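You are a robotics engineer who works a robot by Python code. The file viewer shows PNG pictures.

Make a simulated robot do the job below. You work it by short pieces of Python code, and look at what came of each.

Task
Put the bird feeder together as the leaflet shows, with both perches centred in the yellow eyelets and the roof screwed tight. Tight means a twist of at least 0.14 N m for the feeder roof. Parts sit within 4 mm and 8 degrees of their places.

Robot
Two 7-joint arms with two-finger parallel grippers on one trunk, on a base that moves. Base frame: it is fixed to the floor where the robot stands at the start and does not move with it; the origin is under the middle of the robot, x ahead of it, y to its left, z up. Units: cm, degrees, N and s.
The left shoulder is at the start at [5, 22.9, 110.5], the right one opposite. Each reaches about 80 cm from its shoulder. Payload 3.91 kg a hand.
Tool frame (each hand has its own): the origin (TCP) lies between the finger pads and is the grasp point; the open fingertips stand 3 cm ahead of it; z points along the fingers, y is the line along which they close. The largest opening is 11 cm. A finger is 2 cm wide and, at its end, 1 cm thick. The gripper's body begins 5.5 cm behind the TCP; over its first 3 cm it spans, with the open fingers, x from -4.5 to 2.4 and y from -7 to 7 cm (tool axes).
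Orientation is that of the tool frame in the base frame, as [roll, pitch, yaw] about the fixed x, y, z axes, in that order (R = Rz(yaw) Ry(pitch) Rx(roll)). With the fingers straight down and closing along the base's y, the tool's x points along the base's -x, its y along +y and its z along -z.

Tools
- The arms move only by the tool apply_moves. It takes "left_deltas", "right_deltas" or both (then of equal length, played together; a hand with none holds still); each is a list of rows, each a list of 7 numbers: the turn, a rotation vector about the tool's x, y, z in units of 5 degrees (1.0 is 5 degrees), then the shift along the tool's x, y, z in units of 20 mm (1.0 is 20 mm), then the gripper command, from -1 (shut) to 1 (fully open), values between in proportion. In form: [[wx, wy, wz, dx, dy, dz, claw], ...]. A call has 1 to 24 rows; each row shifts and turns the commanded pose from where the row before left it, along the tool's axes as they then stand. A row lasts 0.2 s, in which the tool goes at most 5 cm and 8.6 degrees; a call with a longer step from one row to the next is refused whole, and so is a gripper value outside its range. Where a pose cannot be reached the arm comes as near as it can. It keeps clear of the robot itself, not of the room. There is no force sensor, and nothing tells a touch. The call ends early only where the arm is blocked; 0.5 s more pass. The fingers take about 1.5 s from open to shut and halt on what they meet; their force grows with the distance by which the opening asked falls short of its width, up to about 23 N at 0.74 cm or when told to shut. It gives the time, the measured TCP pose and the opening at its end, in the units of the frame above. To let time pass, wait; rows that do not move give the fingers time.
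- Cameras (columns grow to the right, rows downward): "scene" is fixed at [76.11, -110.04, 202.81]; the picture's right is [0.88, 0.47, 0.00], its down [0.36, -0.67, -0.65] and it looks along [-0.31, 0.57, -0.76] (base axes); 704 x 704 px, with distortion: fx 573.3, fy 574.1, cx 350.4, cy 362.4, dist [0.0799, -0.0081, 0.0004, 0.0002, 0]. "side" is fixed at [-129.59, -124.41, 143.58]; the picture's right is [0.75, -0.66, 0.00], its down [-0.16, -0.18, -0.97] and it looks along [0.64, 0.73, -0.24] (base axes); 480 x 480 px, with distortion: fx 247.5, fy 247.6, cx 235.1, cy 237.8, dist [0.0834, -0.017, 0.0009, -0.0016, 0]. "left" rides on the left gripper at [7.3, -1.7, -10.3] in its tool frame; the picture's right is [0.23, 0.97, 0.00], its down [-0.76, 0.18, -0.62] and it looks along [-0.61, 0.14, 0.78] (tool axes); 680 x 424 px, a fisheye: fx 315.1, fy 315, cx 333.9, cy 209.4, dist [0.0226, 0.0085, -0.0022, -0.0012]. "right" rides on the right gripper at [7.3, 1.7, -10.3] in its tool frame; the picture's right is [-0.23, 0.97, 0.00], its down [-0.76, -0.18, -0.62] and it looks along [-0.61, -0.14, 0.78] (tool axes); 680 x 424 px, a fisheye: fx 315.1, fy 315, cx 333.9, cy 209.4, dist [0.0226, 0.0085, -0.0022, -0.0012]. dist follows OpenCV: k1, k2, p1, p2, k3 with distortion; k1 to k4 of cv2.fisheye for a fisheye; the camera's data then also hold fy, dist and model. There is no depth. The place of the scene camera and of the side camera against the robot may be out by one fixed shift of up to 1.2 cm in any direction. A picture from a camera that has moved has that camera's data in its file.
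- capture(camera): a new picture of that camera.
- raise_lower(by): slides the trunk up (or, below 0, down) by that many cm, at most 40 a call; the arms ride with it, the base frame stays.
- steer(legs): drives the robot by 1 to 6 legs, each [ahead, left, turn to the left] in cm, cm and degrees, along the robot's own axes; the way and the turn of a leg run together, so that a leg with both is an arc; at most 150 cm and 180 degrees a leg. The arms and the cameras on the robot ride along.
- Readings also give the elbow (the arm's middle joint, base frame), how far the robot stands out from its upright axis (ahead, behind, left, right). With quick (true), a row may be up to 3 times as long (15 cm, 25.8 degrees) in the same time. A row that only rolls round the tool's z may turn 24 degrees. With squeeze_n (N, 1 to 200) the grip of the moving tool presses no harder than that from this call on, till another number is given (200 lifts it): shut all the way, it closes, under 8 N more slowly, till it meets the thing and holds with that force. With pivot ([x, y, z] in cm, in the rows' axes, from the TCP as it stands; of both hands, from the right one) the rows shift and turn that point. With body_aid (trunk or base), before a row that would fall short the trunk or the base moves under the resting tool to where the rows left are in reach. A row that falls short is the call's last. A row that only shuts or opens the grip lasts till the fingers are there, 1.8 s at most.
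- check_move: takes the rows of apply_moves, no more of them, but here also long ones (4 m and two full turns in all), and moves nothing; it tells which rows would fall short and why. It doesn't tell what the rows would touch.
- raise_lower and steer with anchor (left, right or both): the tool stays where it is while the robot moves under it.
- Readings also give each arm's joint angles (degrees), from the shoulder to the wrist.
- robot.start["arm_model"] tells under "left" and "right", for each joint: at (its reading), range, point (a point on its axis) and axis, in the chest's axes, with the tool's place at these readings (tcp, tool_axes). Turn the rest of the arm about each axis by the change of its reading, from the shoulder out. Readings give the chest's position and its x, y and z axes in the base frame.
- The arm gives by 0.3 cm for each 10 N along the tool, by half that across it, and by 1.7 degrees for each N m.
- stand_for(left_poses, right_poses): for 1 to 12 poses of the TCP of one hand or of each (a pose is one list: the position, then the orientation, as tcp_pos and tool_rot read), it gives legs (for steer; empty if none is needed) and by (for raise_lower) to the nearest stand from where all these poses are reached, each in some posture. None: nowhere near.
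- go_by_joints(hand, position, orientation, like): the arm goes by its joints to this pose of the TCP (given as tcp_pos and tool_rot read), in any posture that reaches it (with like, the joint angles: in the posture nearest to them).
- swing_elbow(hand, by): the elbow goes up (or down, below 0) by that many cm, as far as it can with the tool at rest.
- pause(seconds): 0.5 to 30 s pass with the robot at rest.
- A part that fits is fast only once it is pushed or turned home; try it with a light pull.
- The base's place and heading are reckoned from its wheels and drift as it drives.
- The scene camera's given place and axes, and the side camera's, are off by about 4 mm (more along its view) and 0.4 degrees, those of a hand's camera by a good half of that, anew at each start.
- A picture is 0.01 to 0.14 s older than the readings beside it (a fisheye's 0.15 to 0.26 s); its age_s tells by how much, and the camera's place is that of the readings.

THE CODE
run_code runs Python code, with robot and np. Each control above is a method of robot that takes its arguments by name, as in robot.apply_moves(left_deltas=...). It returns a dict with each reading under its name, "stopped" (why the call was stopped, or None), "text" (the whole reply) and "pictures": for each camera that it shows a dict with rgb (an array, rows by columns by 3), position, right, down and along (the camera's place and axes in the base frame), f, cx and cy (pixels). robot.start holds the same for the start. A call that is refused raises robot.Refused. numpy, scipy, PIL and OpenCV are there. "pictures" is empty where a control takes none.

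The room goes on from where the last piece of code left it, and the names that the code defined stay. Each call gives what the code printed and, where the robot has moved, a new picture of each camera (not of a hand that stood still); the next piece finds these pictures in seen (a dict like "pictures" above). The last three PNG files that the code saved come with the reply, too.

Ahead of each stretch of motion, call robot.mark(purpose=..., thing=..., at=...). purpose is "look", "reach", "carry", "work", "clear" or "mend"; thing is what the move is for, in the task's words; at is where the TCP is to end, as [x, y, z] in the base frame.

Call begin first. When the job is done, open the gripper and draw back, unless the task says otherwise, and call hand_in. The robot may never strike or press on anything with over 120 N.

Request:
begin()

```text
The code runs in /workdir/runs/start0.
time_s: 0.0
left_tcp_pos: [35.05, -3.79, 108.81]
left_tool_rot: [-180.0, 0.1, -180.0]
left_opening: 11.0
left_joint angles: [108.9, 8.4, -78.2, 96.2, -69.3, 101.7, -88.1]
left_elbow: [34.29, 25.26, 120.85]
right_tcp_pos: [26.04, -37.9, 112.21]
right_tool_rot: [-179.9, 0.0, 179.9]
right_opening: 10.98
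right_joint angles: [25.2, 103.1, 12.2, 122.2, -57.3, 113.6, -142.4]
right_elbow: [3.66, -52.94, 118.12]
trunk travel left (down, up): [-32.5, 17.8]
robot x, y, heading: [0.06, -0.16, -0.3]
stands out: [41.0, 29.5, 30.9, 59.9]
chest position: [0.07, 0.03, 110.54]
chest axes: [[1.0, 0.0, 0.0], [0.0, 1.0, 0.0], [0.0, 0.0, 1.0]]
at 0 s; pictures: scene, right, left, side
```

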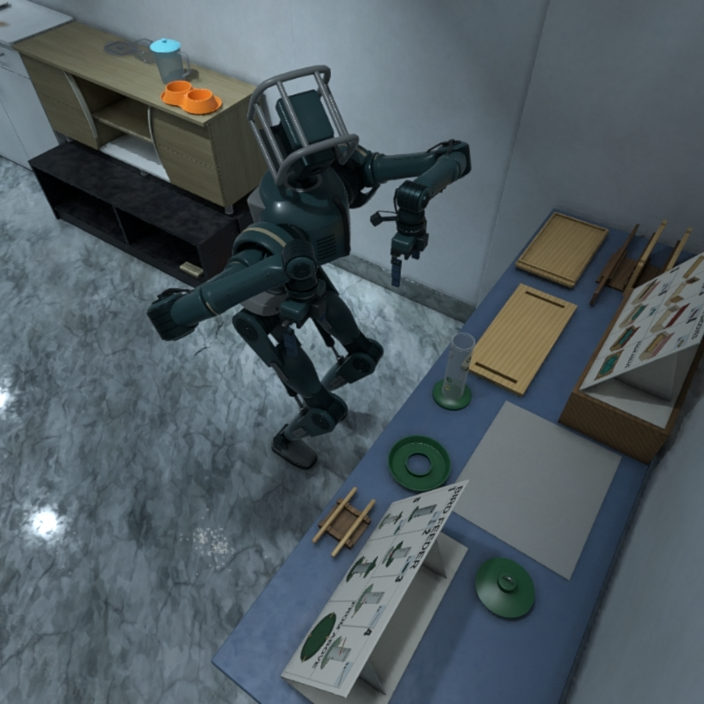

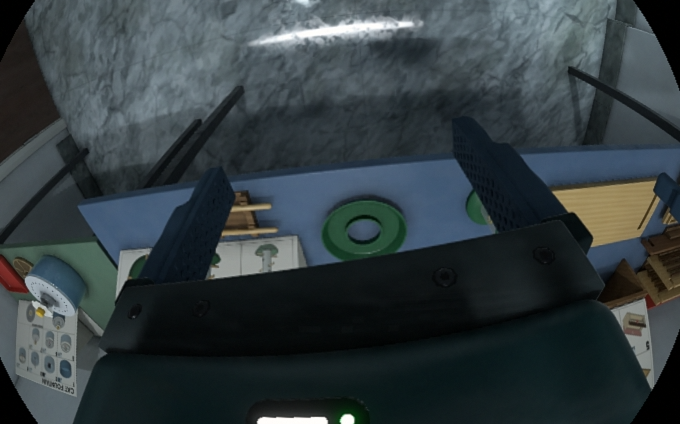

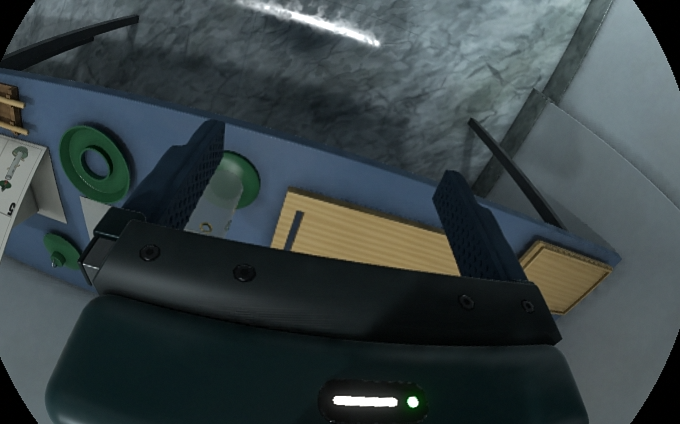

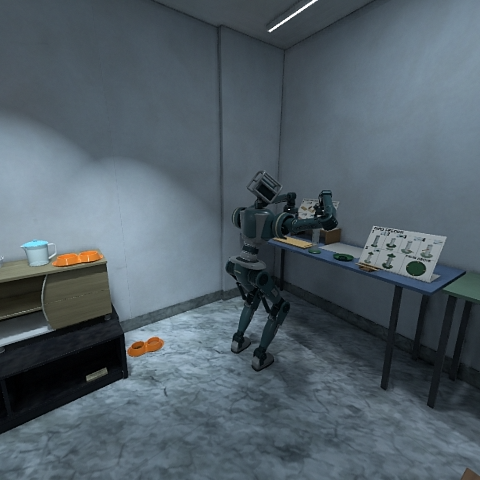

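```python
from PIL import Image
import cv2, json
st=robot.start
print(st.keys())
print(st['text'])
for k,p in st['pictures'].items():
    print(k,{a:(b if a!='rgb' else b.shape) for a,b in p.items()})
print(st['arm_model'])
def crop(p,box,s,name):
    im=Image.fromarray(p['rgb']).crop(box); im=im.resize((int(im.width*s),int(im.height*s)),Image.BICUBIC); im.save(name)
P=st['pictures']
crop(P['scene'],(270,460,490,704),4,'a.png')
crop(P['side'],(350,215,460,290),10,'b.png')
crop(P['scene'],(300,320,560,630),4,'c.png')
```

```text
dict_keys(['stopped', 'text', 'time_s', 'left_tcp_pos', 'left_tool_rot', 'left_opening', 'left_joint angles', 'left_elbow', 'right_tcp_pos', 'right_tool_rot', 'right_opening', 'right_joint angles', 'right_elbow', 'trunk travel left (down, up)', 'robot x, y, heading', 'stands out', 'chest position', 'chest axes', 'pictures', 'arm_model'])
time_s: 0.0
left_tcp_pos: [35.05, -3.79, 108.81]
left_tool_rot: [-180.0, 0.1, -180.0]
left_opening: 11.0
left_joint angles: [108.9, 8.4, -78.2, 96.2, -69.3, 101.7, -88.1]
left_elbow: [34.29, 25.26, 120.85]
right_tcp_pos: [26.04, -37.9, 112.21]
right_tool_rot: [-179.9, 0.0, 179.9]
right_opening: 10.98
right_joint angles: [25.2, 103.1, 12.2, 122.2, -57.3, 113.6, -142.4]
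right_elbow: [3.66, -52.94, 118.12]
trunk travel left (down, up): [-32.5, 17.8]
robot x, y, heading: [0.06, -0.16, -0.3]
stands out: [41.0, 29.5, 30.9, 59.9]
chest position: [0.07, 0.03, 110.54]
chest axes: [[1.0, 0.0, 0.0], [0.0, 1.0, 0.0], [0.0, 0.0, 1.0]]
scene {'position': array([  76.11, -110.04,  202.81]), 'right': array([0.8806, 0.4739, 0.    ]), 'down': array([ 0.3604, -0.6696, -0.6495]), 'along': array([-0.3078,  0.5719, -0.7604]), 'f': 573.3, 'cx': 350.4, 'cy': 362.4, 'fy': 574.1, 'dist': array([ 0.0799, -0.0081,  0.0004,  0.0002,  0.    ]), 'model': 'radial', 'age_s': 0.126, 'rgb': (704, 704, 3)}
right {'position': array([ 18.8 , -36.17, 122.51]), 'right': array([2.254e-01, 9.743e-01, 3.000e-04]), 'down': array([ 0.7617, -0.1764,  0.6234]), 'along': array([ 0.6074, -0.1404, -0.7819]), 'f': 315.1, 'cx': 333.9, 'cy': 209.4, 'fy': 315.0, 'dist': array([ 0.0226,  0.0085, -0.0022, -0.0012]), 'model': 'fisheye', 'age_s': 0.165, 'rgb': (424, 680, 3)}
left {'position': array([ 27.67,  -5.63, 119.07]), 'right': array([-0.2272,  0.9739, -0.0014]), 'down': array([0.7601, 0.1783, 0.6248]), 'along': array([ 0.6088,  0.1409, -0.7807]), 'f': 315.1, 'cx': 333.9, 'cy': 209.4, 'fy': 315.0, 'dist': array([ 0.0226,  0.0085, -0.0022, -0.0012]), 'model': 'fisheye', 'age_s': 0.18, 'rgb': (424, 680, 3)}
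side {'position': array([-129.59, -124.41,  143.58]), 'right': array([ 0.7526, -0.6585,  0.    ]), 'down': array([-0.1599, -0.1828, -0.9701]), 'along': array([ 0.6387,  0.7301, -0.2429]), 'f': 247.5, 'cx': 235.1, 'cy': 237.8, 'fy': 247.6, 'dist': array([ 0.0834, -0.017 ,  0.0009, -0.0016,  0.    ]), 'model': 'radial', 'age_s': 0.131, 'rgb': (480, 480, 3)}
{'left': {'at': [108.95, 8.45, -78.21, 96.24, -69.34, 101.75, -88.09], 'range': [[-66.0, 170.0], [-23.0, 147.0], [-147.0, 147.0], [2.0, 144.0], [-164.0, 164.0], [-115.0, 115.0], [-172.0, 172.0]], 'point': [[5.0, 16.46, 0.0], [5.0, 22.9, 0.0], [13.7, 24.27, 2.99], [34.14, 25.52, 10.44], [35.71, 16.21, 13.08], [35.05, -3.76, 17.23], [35.04, -3.76, 11.73]], 'axis': [[0.0, -1.0, 0.0], [-0.3247, 0.0, 0.9458], [-0.9356, -0.1469, -0.3211], [0.3462, -0.2021, -0.9161], [0.0324, 0.9785, -0.2036], [0.9995, -0.0331, -0.0001], [0.0001, 0.0, 1.0]], 'slides': [False, False, False, False, False, False, False], 'tcp': [35.04, -3.76, -1.77], 'tool_axes': [[-1.0, -0.0003, 0.0001], [-0.0003, 1.0, 0.0], [-0.0001, 0.0, -1.0]]}, 'right': {'at': [25.16, 103.13, 12.22, 122.23, -57.33, 113.56, -142.35], 'range': [[-66.0, 170.0], [-23.0, 147.0], [-147.0, 147.0], [2.0, 144.0], [-164.0, 164.0], [-115.0, 115.0], [-172.0, 172.0]], 'point': [[5.0, -16.46, 0.0], [5.0, -22.9, 0.0], [4.1, -31.96, 1.91], [3.6, -52.99, 7.58], [11.25, -49.21, 12.4], [26.06, -37.79, 20.56], [26.06, -37.79, 15.06]], 'axis': [[0.0, -1.0, 0.0], [-0.9051, 0.0, -0.4252], [-0.0966, -0.9739, 0.2056], [-0.5963, 0.222, 0.7715], [0.7257, 0.5601, 0.3997], [-0.6109, 0.7917, -0.0003], [0.0001, -0.0002, -1.0]], 'slides': [False, False, False, False, False, False, False], 'tcp': [26.06, -37.79, 1.56], 'tool_axes': [[-1.0, -0.0002, -0.0001], [-0.0002, 1.0, -0.0002], [0.0001, -0.0002, -1.0]]}}
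at 0 s; pictures: a.png, b.png, c.png
```

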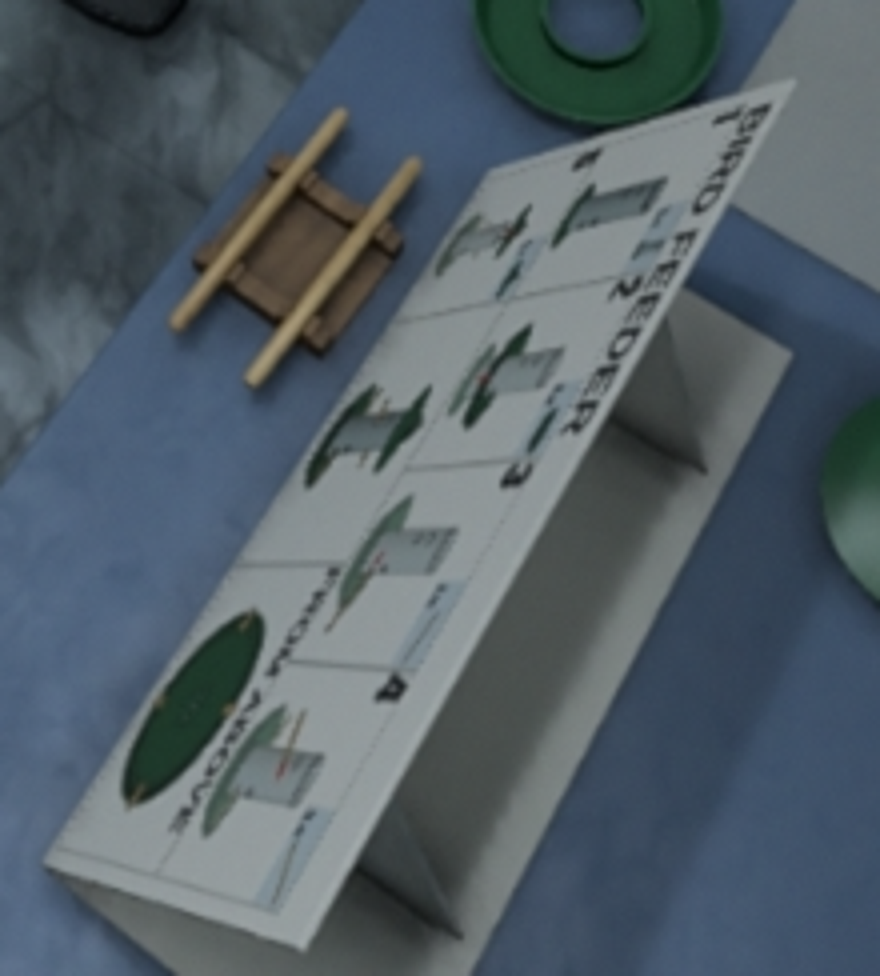

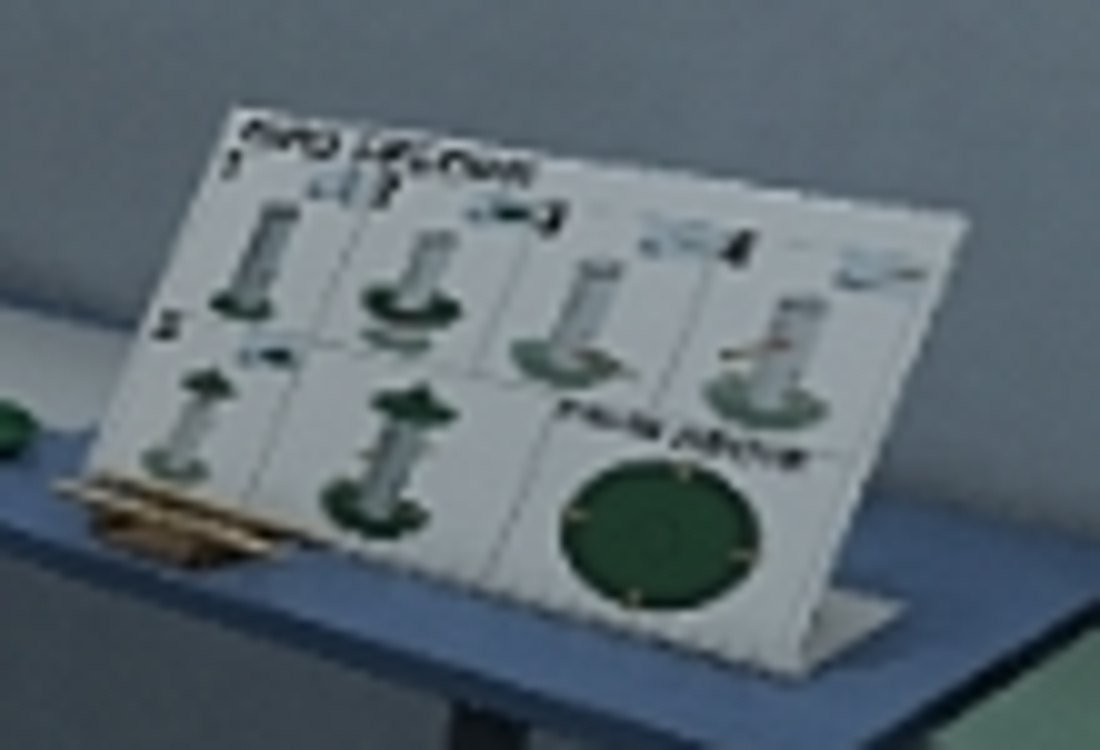

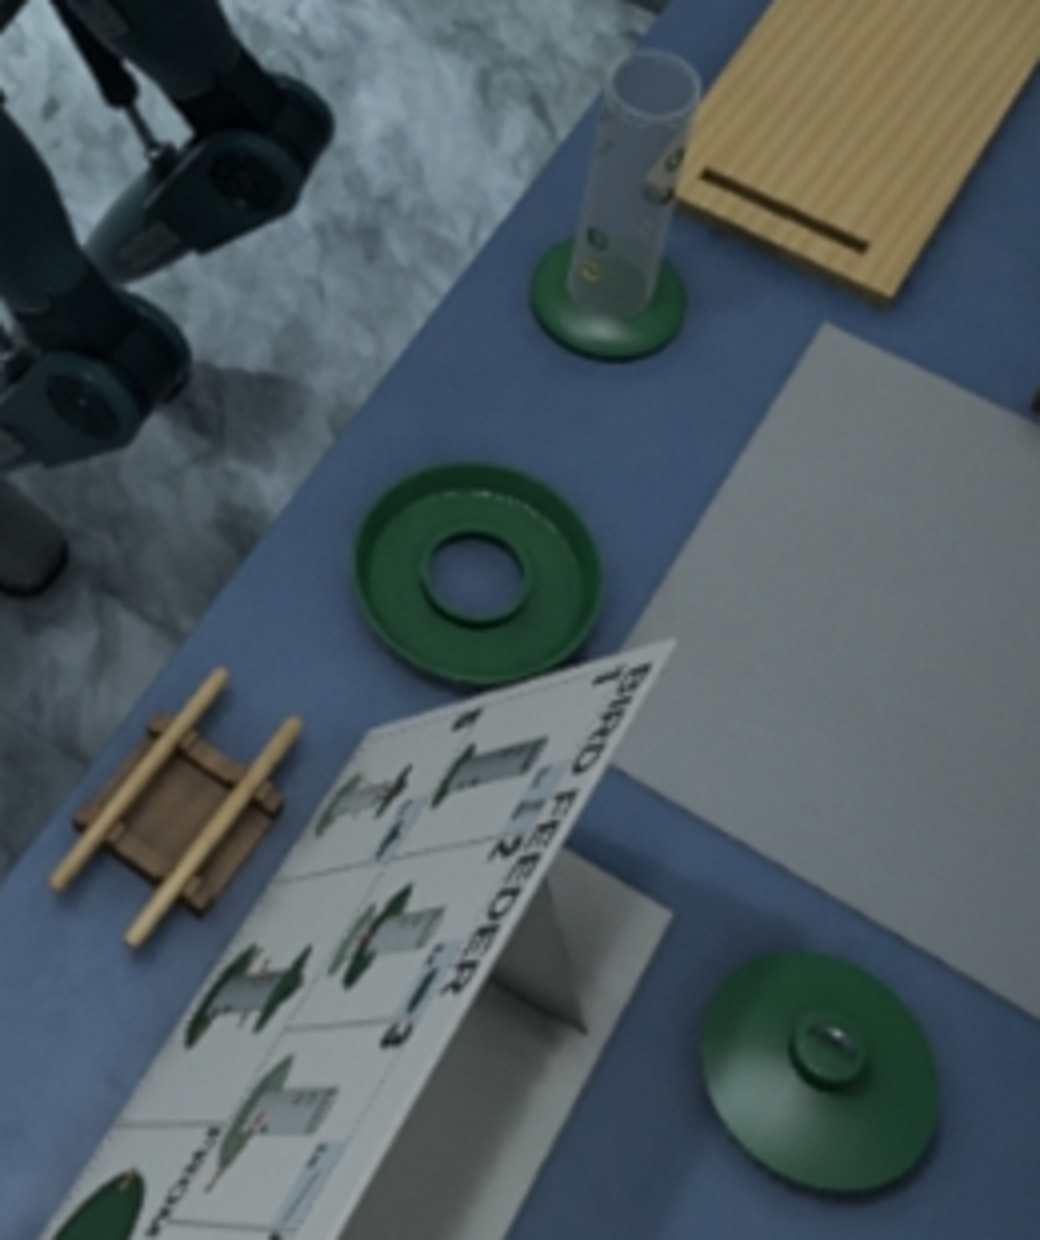

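```python
from scipy.spatial.transform import Rotation as Rot
from scipy.optimize import least_squares
def ray(p,uv):
    uv=np.array(uv,float).reshape(-1,1,2)
    K=np.array([[p['f'],0,p['cx']],[0,p['fy'],p['cy']],[0,0,1]])
    if p['model']=='fisheye':
        x=(uv[:,0,0]-p['cx'])/p['f']; y=(uv[:,0,1]-p['cy'])/p['fy']
        td=np.hypot(x,y); th=td.copy(); k=p['dist']
        for i in range(30):
            f=th*(1+k[0]*th**2+k[1]*th**4+k[2]*th**6+k[3]*th**8)-td
            d=1+3*k[0]*th**2+5*k[1]*th**4+7*k[2]*th**6+9*k[3]*th**8
            th-=f/d
        s=np.sin(th)/np.maximum(td,1e-9)
        v=np.stack([x*s,y*s,np.cos(th)],1)
    else:
        n=cv2.undistortPoints(uv,K,np.array(p['dist']))[:,0]
        v=np.c_[n,np.ones(len(n))]; v/=np.linalg.norm(v,axis=1)[:,None]
    M=np.array([p['right'],p['down'],p['along']])
    d=v@M
    return d/np.linalg.norm(d,axis=1)[:,None]
def proj(p,X):
    X=np.array(X,float).reshape(-1,3)
    M=np.array([p['right'],p['down'],p['along']])
    c=(X-p['position'])@M.T; k=p['dist']
    if p['model']=='fisheye':
        r=np.hypot(c[:,0],c[:,1]); th=np.arctan2(r,c[:,2])
        td=th*(1+k[0]*th**2+k[1]*th**4+k[2]*th**6+k[3]*th**8)
        s=td/np.maximum(r,1e-9)
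        return np.c_[p['cx']+p['f']*c[:,0]*s,p['cy']+p['fy']*c[:,1]*s]
    x=c[:,0]/c[:,2];y=c[:,1]/c[:,2];r2=x*x+y*y
    s=1+k[0]*r2+k[1]*r2**2+k[4]*r2**3
    xd=x*s+2*k[2]*x*y+k[3]*(r2+2*x*x); yd=y*s+k[2]*(r2+2*y*y)+2*k[3]*x*y
    return np.c_[p['cx']+p['f']*xd,p['cy']+p['fy']*yd]
def onz(p,uv,z):
    d=ray(p,uv); t=(z-p['position'][2])/d[:,2]
    return p['position']+d*t[:,None]
def tri(obs):
    A=np.zeros((3,3));b=np.zeros(3)
    for p,uv in obs:
        d=ray(p,uv)[0]; Q=np.eye(3)-np.outer(d,d); A+=Q; b+=Q@p['position']
    X=np.linalg.solve(A,b)
    return X,[np.round(proj(p,X)[0]-uv,1) for p,uv in obs]
def cap(c,n=6):
    ims=[]
    for i in range(n):
        r=robot.capture(camera=c); p=r['pictures'][c]; ims.append(p['rgb'].astype(float))
    p=dict(p); p['rgb']=np.clip(np.mean(ims,0)+.5,0,255).astype(np.uint8); return p
from PIL import ImageDraw
def crop(p,box,s,name,g=1.0,pts=None,grid=0,lines=None):
    a=p['rgb'].astype(float)/255
    a=np.clip(a,0,1)**(1/g)
    im=Image.fromarray((a*255).astype(np.uint8)).crop(box); im=im.resize((int(im.width*s),int(im.height*s)),Image.BICUBIC)
    d=ImageDraw.Draw(im)
    f=lambda u,v:((u-box[0]+.5)*s,(v-box[1]+.5)*s)
    if grid:
        for u in range((box[0]//grid+1)*grid,box[2],grid):
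            x=f(u,0)[0]; d.line([(x,0),(x,8)],fill=(255,255,0)); d.text((x+2,8),str(u),fill=(255,255,0))
            for v in range((box[1]//grid+1)*grid,box[3],grid):
                x,y=f(u,v); d.point((x,y),fill=(255,255,0)); d.point((x+1,y),fill=(255,255,0));d.point((x,y+1),fill=(255,255,0))
        for v in range((box[1]//grid+1)*grid,box[3],grid):
            y=f(0,v)[1]; d.line([(0,y),(8,y)],fill=(255,255,0)); d.text((10,y-5),str(v),fill=(255,255,0))
    if pts is not None:
        for u,v in pts:
            x,y=f(u,v); d.ellipse([x-1.5,y-1.5,x+1.5,y+1.5],fill=(255,0,0))
    if lines is not None:
        for L in lines:
            d.line([f(u,v) for u,v in L],fill=(255,0,0))
    im.save(name)
S0={c:cap(c,8) for c in ['scene','left','right','side']}
print(robot.capture(camera='scene')['text'])
crop(S0['scene'],(420,320,490,420),10,'a.png',1.4,grid=10)
crop(S0['left'],(0,60,290,290),4,'b.png',1.4,grid=20)
crop(S0['right'],(200,160,520,290),4,'c.png',1.4,grid=20)
```

```text
taken
at 0 s; pictures: a.png, b.png, c.png
```

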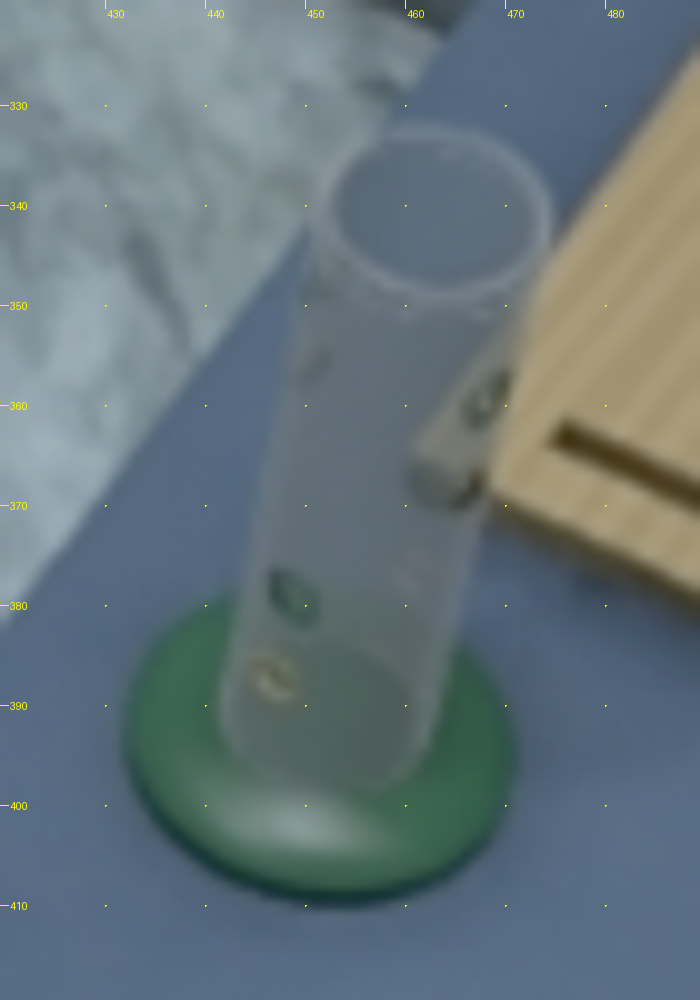

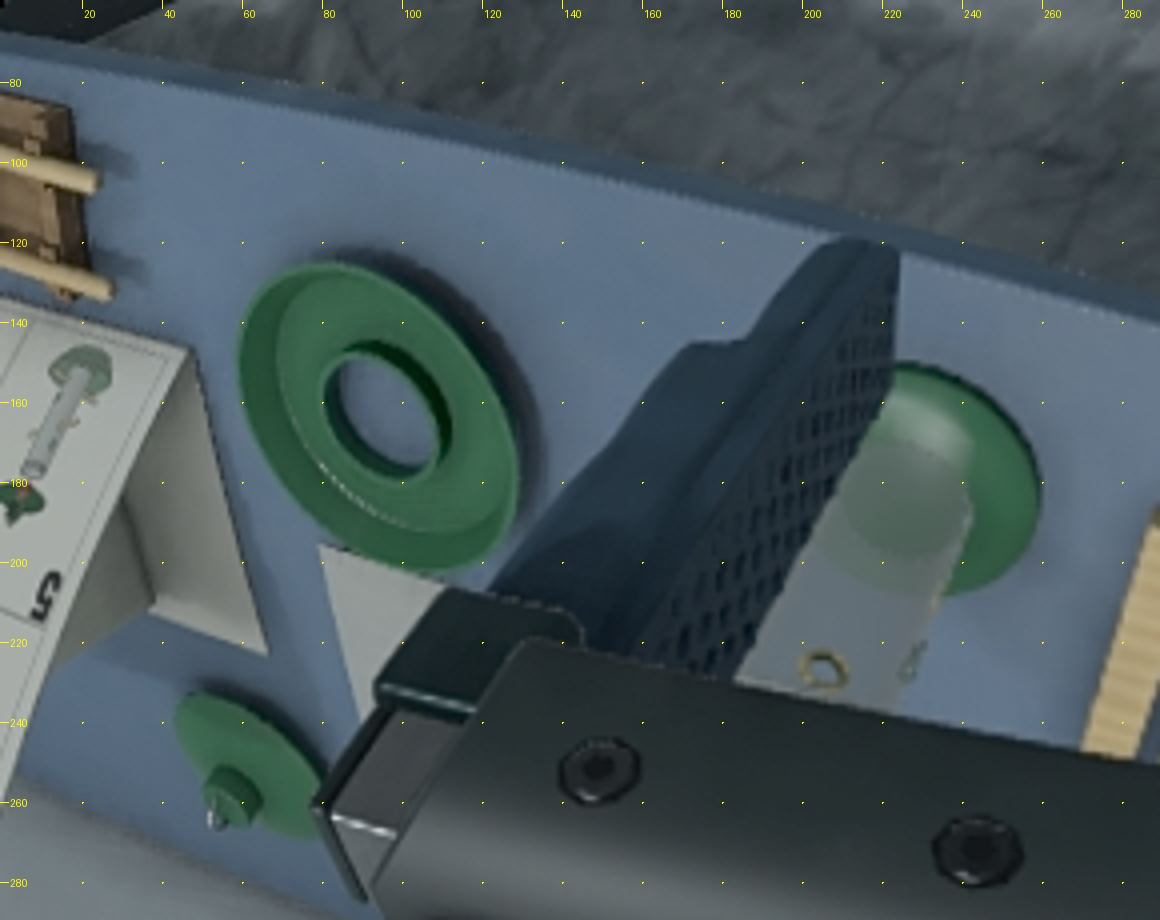

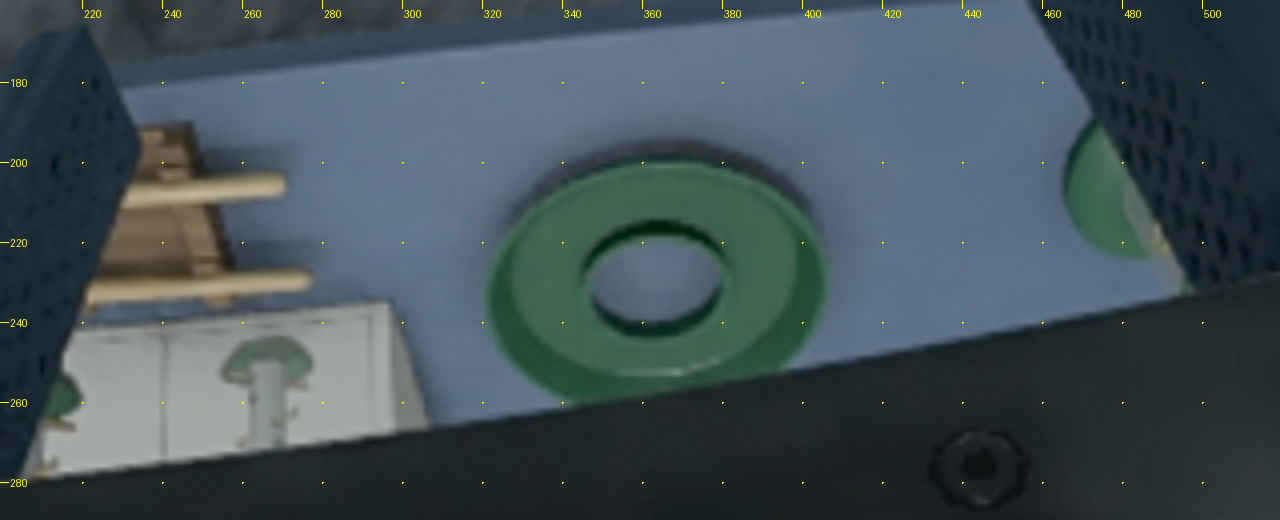

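```python
sc,L0,R0,sd=S0['scene'],S0['left'],S0['right'],S0['side']
print('leaf',tri([(sc,(392.3,502.2)),(L0,(46.7,146.5)),(R0,(296.5,234.2))]))
print('p1',tri([(sc,(355.3,487.7)),(L0,(24,105)),(R0,(270.5,205.5))]))
print('p2',tri([(sc,(373.7,500)),(L0,(27.3,132)),(R0,(277,229))]))
print('tray hole',tri([(sc,(418.6,464.6)),(L0,(94.5,163)),(R0,(363,230))]))
print('roof knob',tri([(sc,(506.8,581.5)),(L0,(55.5,260))]))
print('tube',tri([(sc,(451.5,393.5)),(L0,(228,179))]))
crop(sc,(300,420,460,570),7,'a.png',1.4,grid=10)
crop(sc,(460,540,550,630),10,'b.png',1.4,grid=10)
crop(sd,(290,200,400,290),10,'c.png',1.4,grid=10)
```

```text
leaf (array([ 55.2092751 , -51.29558426,  80.97763425]), [array([-0.9,  0.6]), array([-0.3,  0.5]), array([1.3, 0.1])])
p1 (array([ 46.52107134, -52.87186913,  82.74581501]), [array([-0.4,  0.5]), array([-0.9,  0.6]), array([ 1.3, -0.6])])
p2 (array([ 51.61090277, -53.60865521,  82.77986384]), [array([-0.6,  0.4]), array([-0.4,  0.6]), array([ 0.9, -0.4])])
tray hole (array([ 56.61984023, -39.53823159,  81.33709167]), [array([-0.8,  0.3]), array([0.4, 0.4]), array([0.4, 0.5])])
roof knob (array([ 83.4027069 , -57.59914684,  84.84303714]), [array([-1.1,  0.3]), array([0.5, 0.9])])
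tube (array([ 55.53653254, -15.36127558,  80.93660695]), [array([-0.7,  0.3]), array([0.6, 1.1])])
at 0 s; pictures: a.png, b.png, c.png
```

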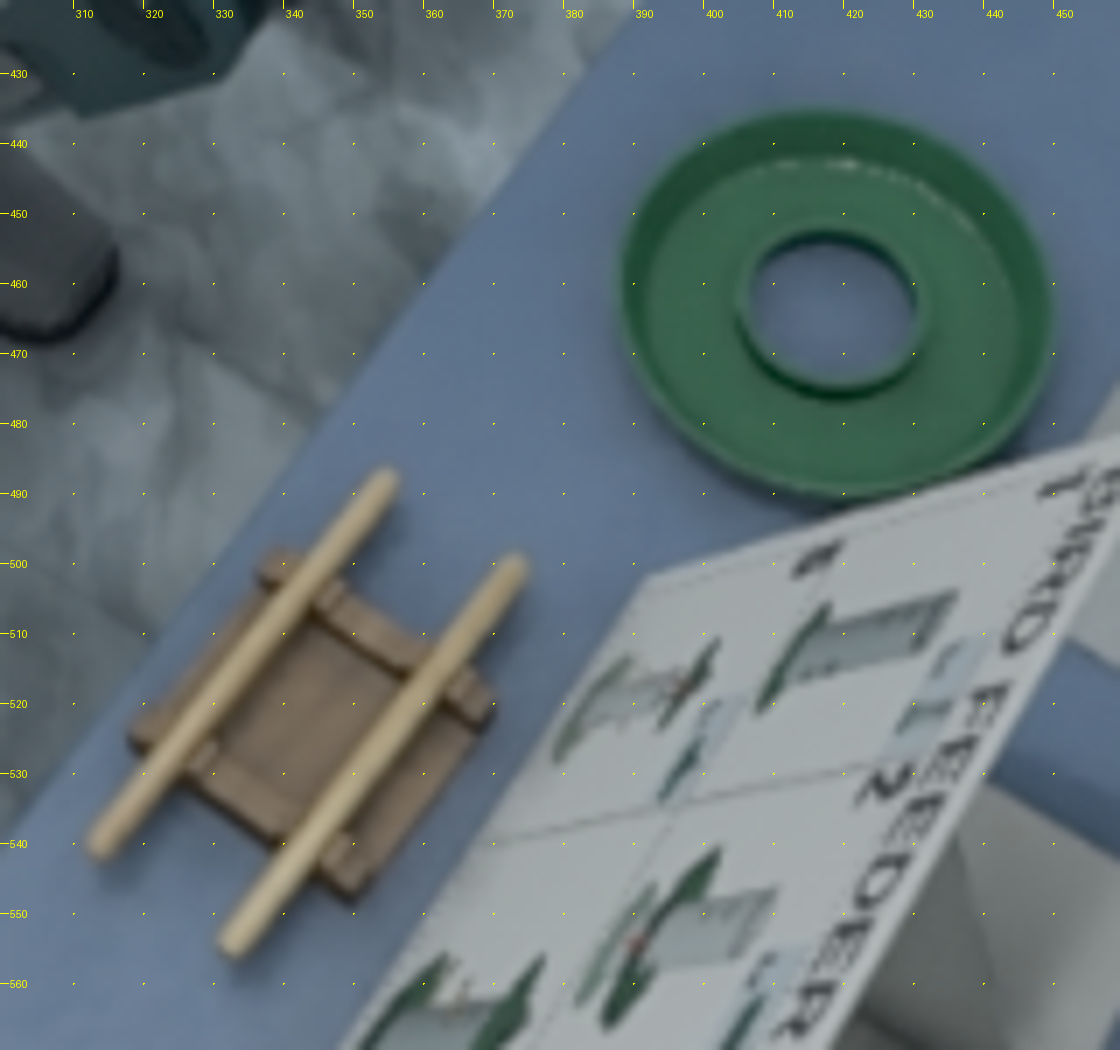

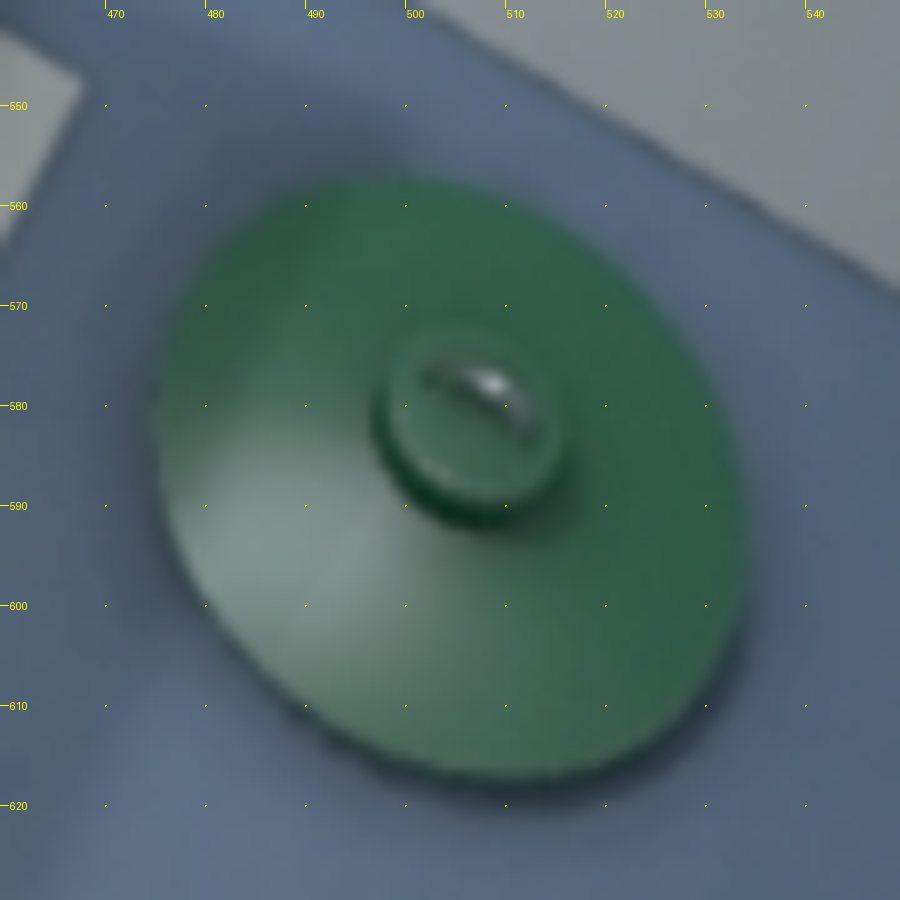

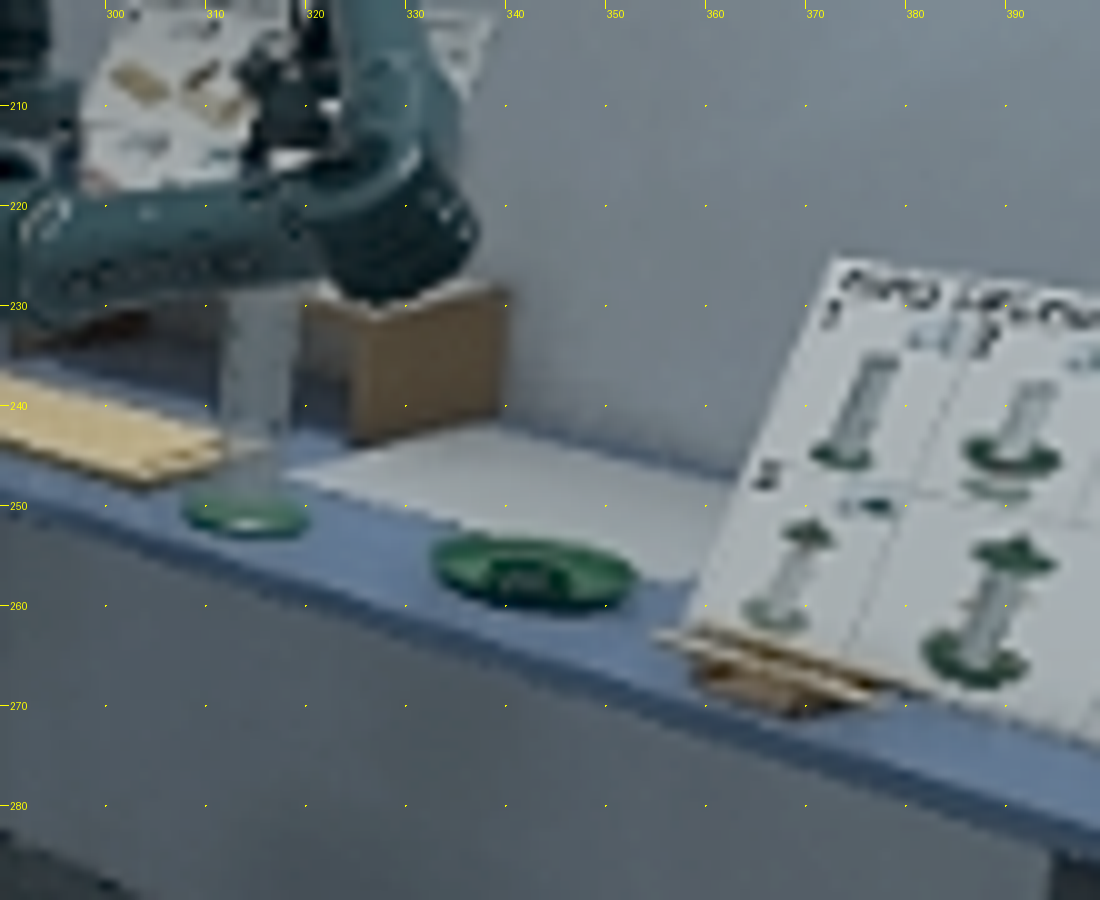

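```python
def circ(c,r,n=72):
    a=np.linspace(0,2*np.pi,n+1); return np.c_[c[0]+r*np.cos(a),c[1]+r*np.sin(a),np.full(n+1,c[2])]
def fitc(p,uvs,z):
    X=onz(p,uvs,z)
    r=least_squares(lambda q:np.hypot(X[:,0]-q[0],X[:,1]-q[1])-q[2],[X[:,0].mean(),X[:,1].mean(),3])
    return np.round(r.x,2),np.round(np.std(r.fun),2)
print('foot',fitc(sc,[(431.6,393),(435,402),(443,408),(453,410.2),(464,407),(470,400),(471,394),(467,386),(441,379.7),(434,385)],80.2))
for z in [97,98,99,100]: print('top',z,fitc(sc,[(451.5,340),(454,334.5),(463,332.3),(471,335),(474.5,341),(472,347),(464,349.3),(455,346)],z))
for z in [81.5,82,82.5,83]:
  print('tray rim',z,fitc(sc,[(387.7,461),(394,445),(416,435),(438,443),(450,463),(444,482),(420,490.5),(398,482)],z),
   fitc(L0,[(59,148),(66,131),(82,124.5),(105,133),(122,154),(129,176),(123,195),(108,202),(85,193),(67,173)],z),
   fitc(R0,[(321,235),(330,214),(350,201),(366,199),(390,205),(405.5,225),(402,243),(335,255)],z))
for z in [81,81.5,82]:
  print('collar in',z,fitc(sc,[(406.3,463),(409,455.5),(417,452.3),(427,456),(430.5,464),(427,472),(419,474.3),(410,471)],z))
print('roof rim',fitc(sc,[(474.8,582),(480,565),(498,557),(518,564),(531,580),(534,594),(528,611),(511,617.5),(492,611),(478,596)],80.8))
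print('knob',fitc(sc,[(498,580),(500,574),(505,572),(513,575.5),(516,582),(514,587.5),(508,589.5),(501,586)],85))
print('perches',onz(sc,[(355,487.5),(313.5,541.2),(373.6,499.7),(332.4,555.3)],82.8))
print('mat',onz(sc,[(506.5,401),(621,456),(569.5,578.5)],80),onz(L0,[(79.5,196)],80))
print('table',onz(sc,[(212,660),(555,210),(660,460),(565,700)],80))
print('leaf',onz(sc,[(281.3,675.3),(392.3,502.2),(468,547.5)],80.5))
print(tri([(sc,(468.3,480)),(sd,(372.7,225.3))]),tri([(sc,(346.5,697.3)),(sd,(446.5,236.3))]),tri([(sc,(281.3,675.3)),(sd,(430,282.5))]))
print('board',onz(sc,[(522,283),(578,307),(522,393),(466,364)],81.5))
src=np.float32([(468.3,480),(346.5,697.3),(281.3,675.3),(392.3,502.2)]); dst=np.float32([(20,20),(1380,20),(1380,900),(20,900)])
H=cv2.getPerspectiveTransform(src,dst)
Image.fromarray(np.clip(cv2.warpPerspective(sc['rgb'],H,(1400,920),flags=cv2.INTER_CUBIC)*1.5,0,255).astype(np.uint8)).save('a.png')
```

```text
foot (array([ 55.48, -14.8 ,   5.27]), np.float64(0.07))
top 97 (array([ 54.69, -10.8 ,   2.88]), np.float64(0.03))
top 98 (array([ 54.89, -11.74,   2.86]), np.float64(0.03))
top 99 (array([ 55.09, -12.68,   2.83]), np.float64(0.03))
top 100 (array([ 55.3 , -13.62,   2.8 ]), np.float64(0.03))
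tray rim 81.5 (array([ 56.55, -38.8 ,   7.55]), np.float64(0.08)) (array([ 56.98, -40.03,   7.54]), np.float64(0.09)) (array([ 57.21, -39.56,   7.62]), np.float64(0.08))
tray rim 82 (array([ 56.63, -39.09,   7.52]), np.float64(0.08)) (array([ 56.59, -39.57,   7.44]), np.float64(0.09)) (array([ 56.74, -39.52,   7.52]), np.float64(0.08))
tray rim 82.5 (array([ 56.71, -39.39,   7.48]), np.float64(0.08)) (array([ 56.2 , -39.11,   7.34]), np.float64(0.09)) (array([ 56.27, -39.47,   7.43]), np.float64(0.08))
tray rim 83 (array([ 56.79, -39.68,   7.45]), np.float64(0.08)) (array([ 55.81, -38.65,   7.24]), np.float64(0.09)) (array([ 55.8 , -39.43,   7.34]), np.float64(0.08))
collar in 81 (array([ 56.49, -38.85,   3.  ]), np.float64(0.05))
collar in 81.5 (array([ 56.57, -39.15,   2.99]), np.float64(0.05))
collar in 82 (array([ 56.65, -39.44,   2.98]), np.float64(0.05))
roof rim (array([ 83.64, -56.81,   6.  ]), np.float64(0.06))
knob (array([ 83.55, -57.32,   1.74]), np.float64(0.02))
perches [[ 46.47900142 -52.74121053  82.8       ]
 [ 44.55230517 -68.23268799  82.8       ]
 [ 51.63807336 -53.42672431  82.8       ]
 [ 49.66252581 -68.97194613  82.8       ]]
mat [[ 69.16137635  -9.90049583  80.        ]
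 [ 98.51506727 -12.79926288  80.        ]
 [ 95.05805113 -48.29913893  80.        ]] [[ 66.09272653 -46.97486997  80.        ]]
table [[ 38.5507943  -96.34436482  80.        ]
 [ 56.873991    79.99276424  80.        ]
 [106.71409561  -9.50253598  80.        ]
 [ 99.51741093 -70.56750618  80.        ]]
leaf [[ 51.82190688 -92.40024133  80.5       ]
 [ 55.25191205 -50.84250287  80.5       ]
 [ 74.2887112  -52.56273487  80.5       ]]
(array([ 70.1986769 , -52.5673278 , 106.70609071]), [array([ 0.1, -0.6]), array([0.1, 0.1])]) (array([ 66.86220961, -94.14676806, 106.55122276]), [array([-0.3,  0.9]), array([-0.2, -0. ])]) (array([ 51.91732048, -93.01651043,  80.54640034]), [array([-1.4,  3.6]), array([-1.3, -0.4])])
board [[58.78171918 35.32422594 81.5       ]
 [76.62574881 32.6310903  81.5       ]
 [71.97229851 -6.65700712 81.5       ]
 [55.44615908 -4.15311014 81.5       ]]
at 0 s; pictures: a.png
```

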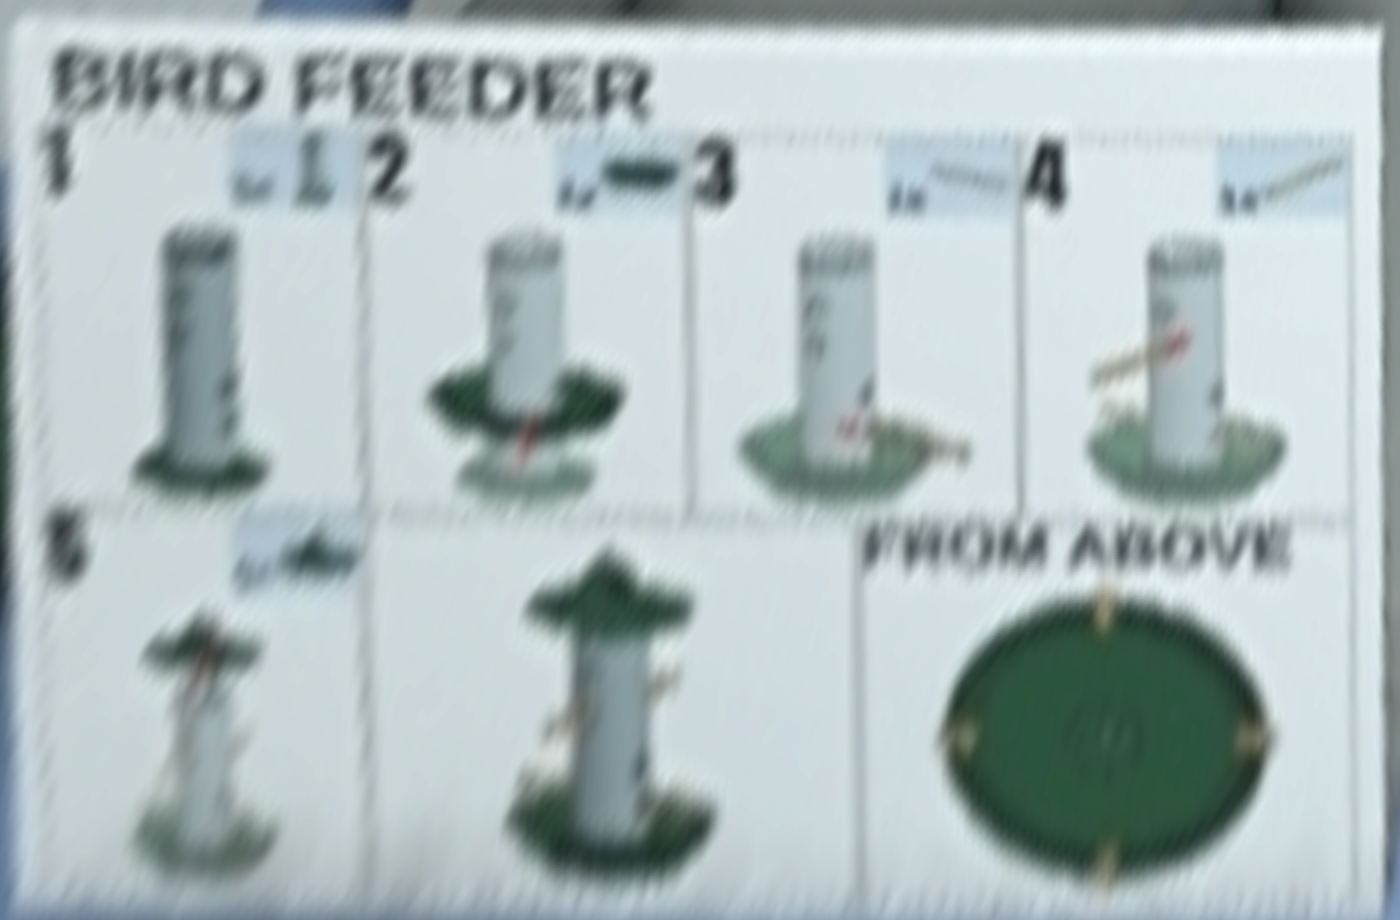

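```python
print('eyelet low',tri([(sc,(446.8,387.1)),(L0,(205.3,227))]))
def oncyl(p,uv,c,r):
    d=ray(p,uv)[0]; o=p['position']-np.array([c[0],c[1],0])
    a=d[:2]@d[:2]; b=2*o[:2]@d[:2]; cc=o[:2]@o[:2]-r*r; D=b*b-4*a*cc
    out=[]
    for s in (-1,1):
        t=(-b+s*np.sqrt(max(D,0)))/(2*a); X=o+t*d; out.append((round(float(np.degrees(np.arctan2(X[1],X[0]))),1),round(float(X[2]),2)))
    return out
for uv in [(446.8,387.1),(448.7,379.2),(461,376),(468,359.5),(465.7,368),(451,355.5),(451,348)]:
    print(uv,oncyl(sc,uv,(55.5,-14.8),2.75))
print(oncyl(L0,(205.3,227),(55.5,-15.3),2.75),oncyl(L0,(227.5,225),(55.5,-15.3),2.75))
for z in [101,101.3,101.6]: print('top',z,fitc(sc,[(451.5,340),(454,334.5),(463,332.3),(471,335),(474.5,341),(472,347),(464,349.3),(455,346)],z))
for z in [80.2,80.5]:
  print('floor',z,fitc(sc,[(391.7,463),(395,452),(404,445),(417,442.7),(430,445),(440,453),(445,466),(442,479)],z),
   fitc(L0,[(68.5,150),(72,165),(80,177),(90,186),(100,191),(111,192.5),(121,187),(72,135)],z),
   fitc(R0,[(327.5,230),(332,243),(345,251),(362,253),(378,250),(393,240),(398.5,225),(394,211)],z))
crop(sc,(355,170,445,300),8,'a.png',1.8,grid=10)
crop(sd,(205,160,345,380),5,'b.png',1.8,grid=10)
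crop(sc,(220,240,400,480),5,'c.png',1.8,grid=10)
```

```text
eyelet low (array([ 56.32747957, -17.72660126,  88.554261  ]), [array([ 7.4, -3.9]), array([ -8.2, -13.4])])
(446.8, 387.1) [(-109.3, 85.52), (135.5, 79.8)]
(448.7, 379.2) [(-107.7, 88.85), (133.8, 83.18)]
(461, 376) [(-46.6, 91.06), (69.3, 85.58)]
(468, 359.5) [(-25.8, 96.88), (47.6, 93.24)]
(465.7, 368) [(-27.9, 93.73), (49.8, 89.8)]
(451, 355.5) [(-124.3, 97.26), (151.1, 93.17)]
(451, 348) [(-136.8, 99.37), (164.1, 96.45)]
[(165.5, 94.18), (-24.8, 89.08)] [(109.3, 91.39), (41.2, 88.32)]
top 101 (array([ 55.5 , -14.55,   2.77]), np.float64(0.03))
top 101.3 (array([ 55.56, -14.83,   2.77]), np.float64(0.03))
top 101.6 (array([ 55.62, -15.12,   2.76]), np.float64(0.03))
floor 80.2 (array([ 56.57, -38.86,   6.5 ]), np.float64(0.08)) (array([ 57.16, -40.22,   6.37]), np.float64(0.05)) (array([ 57.16, -39.64,   6.57]), np.float64(0.09))
floor 80.5 (array([ 56.62, -39.03,   6.48]), np.float64(0.08)) (array([ 56.93, -39.95,   6.32]), np.float64(0.05)) (array([ 56.89, -39.62,   6.52]), np.float64(0.09))
at 0 s; pictures: a.png, b.png, c.png
```

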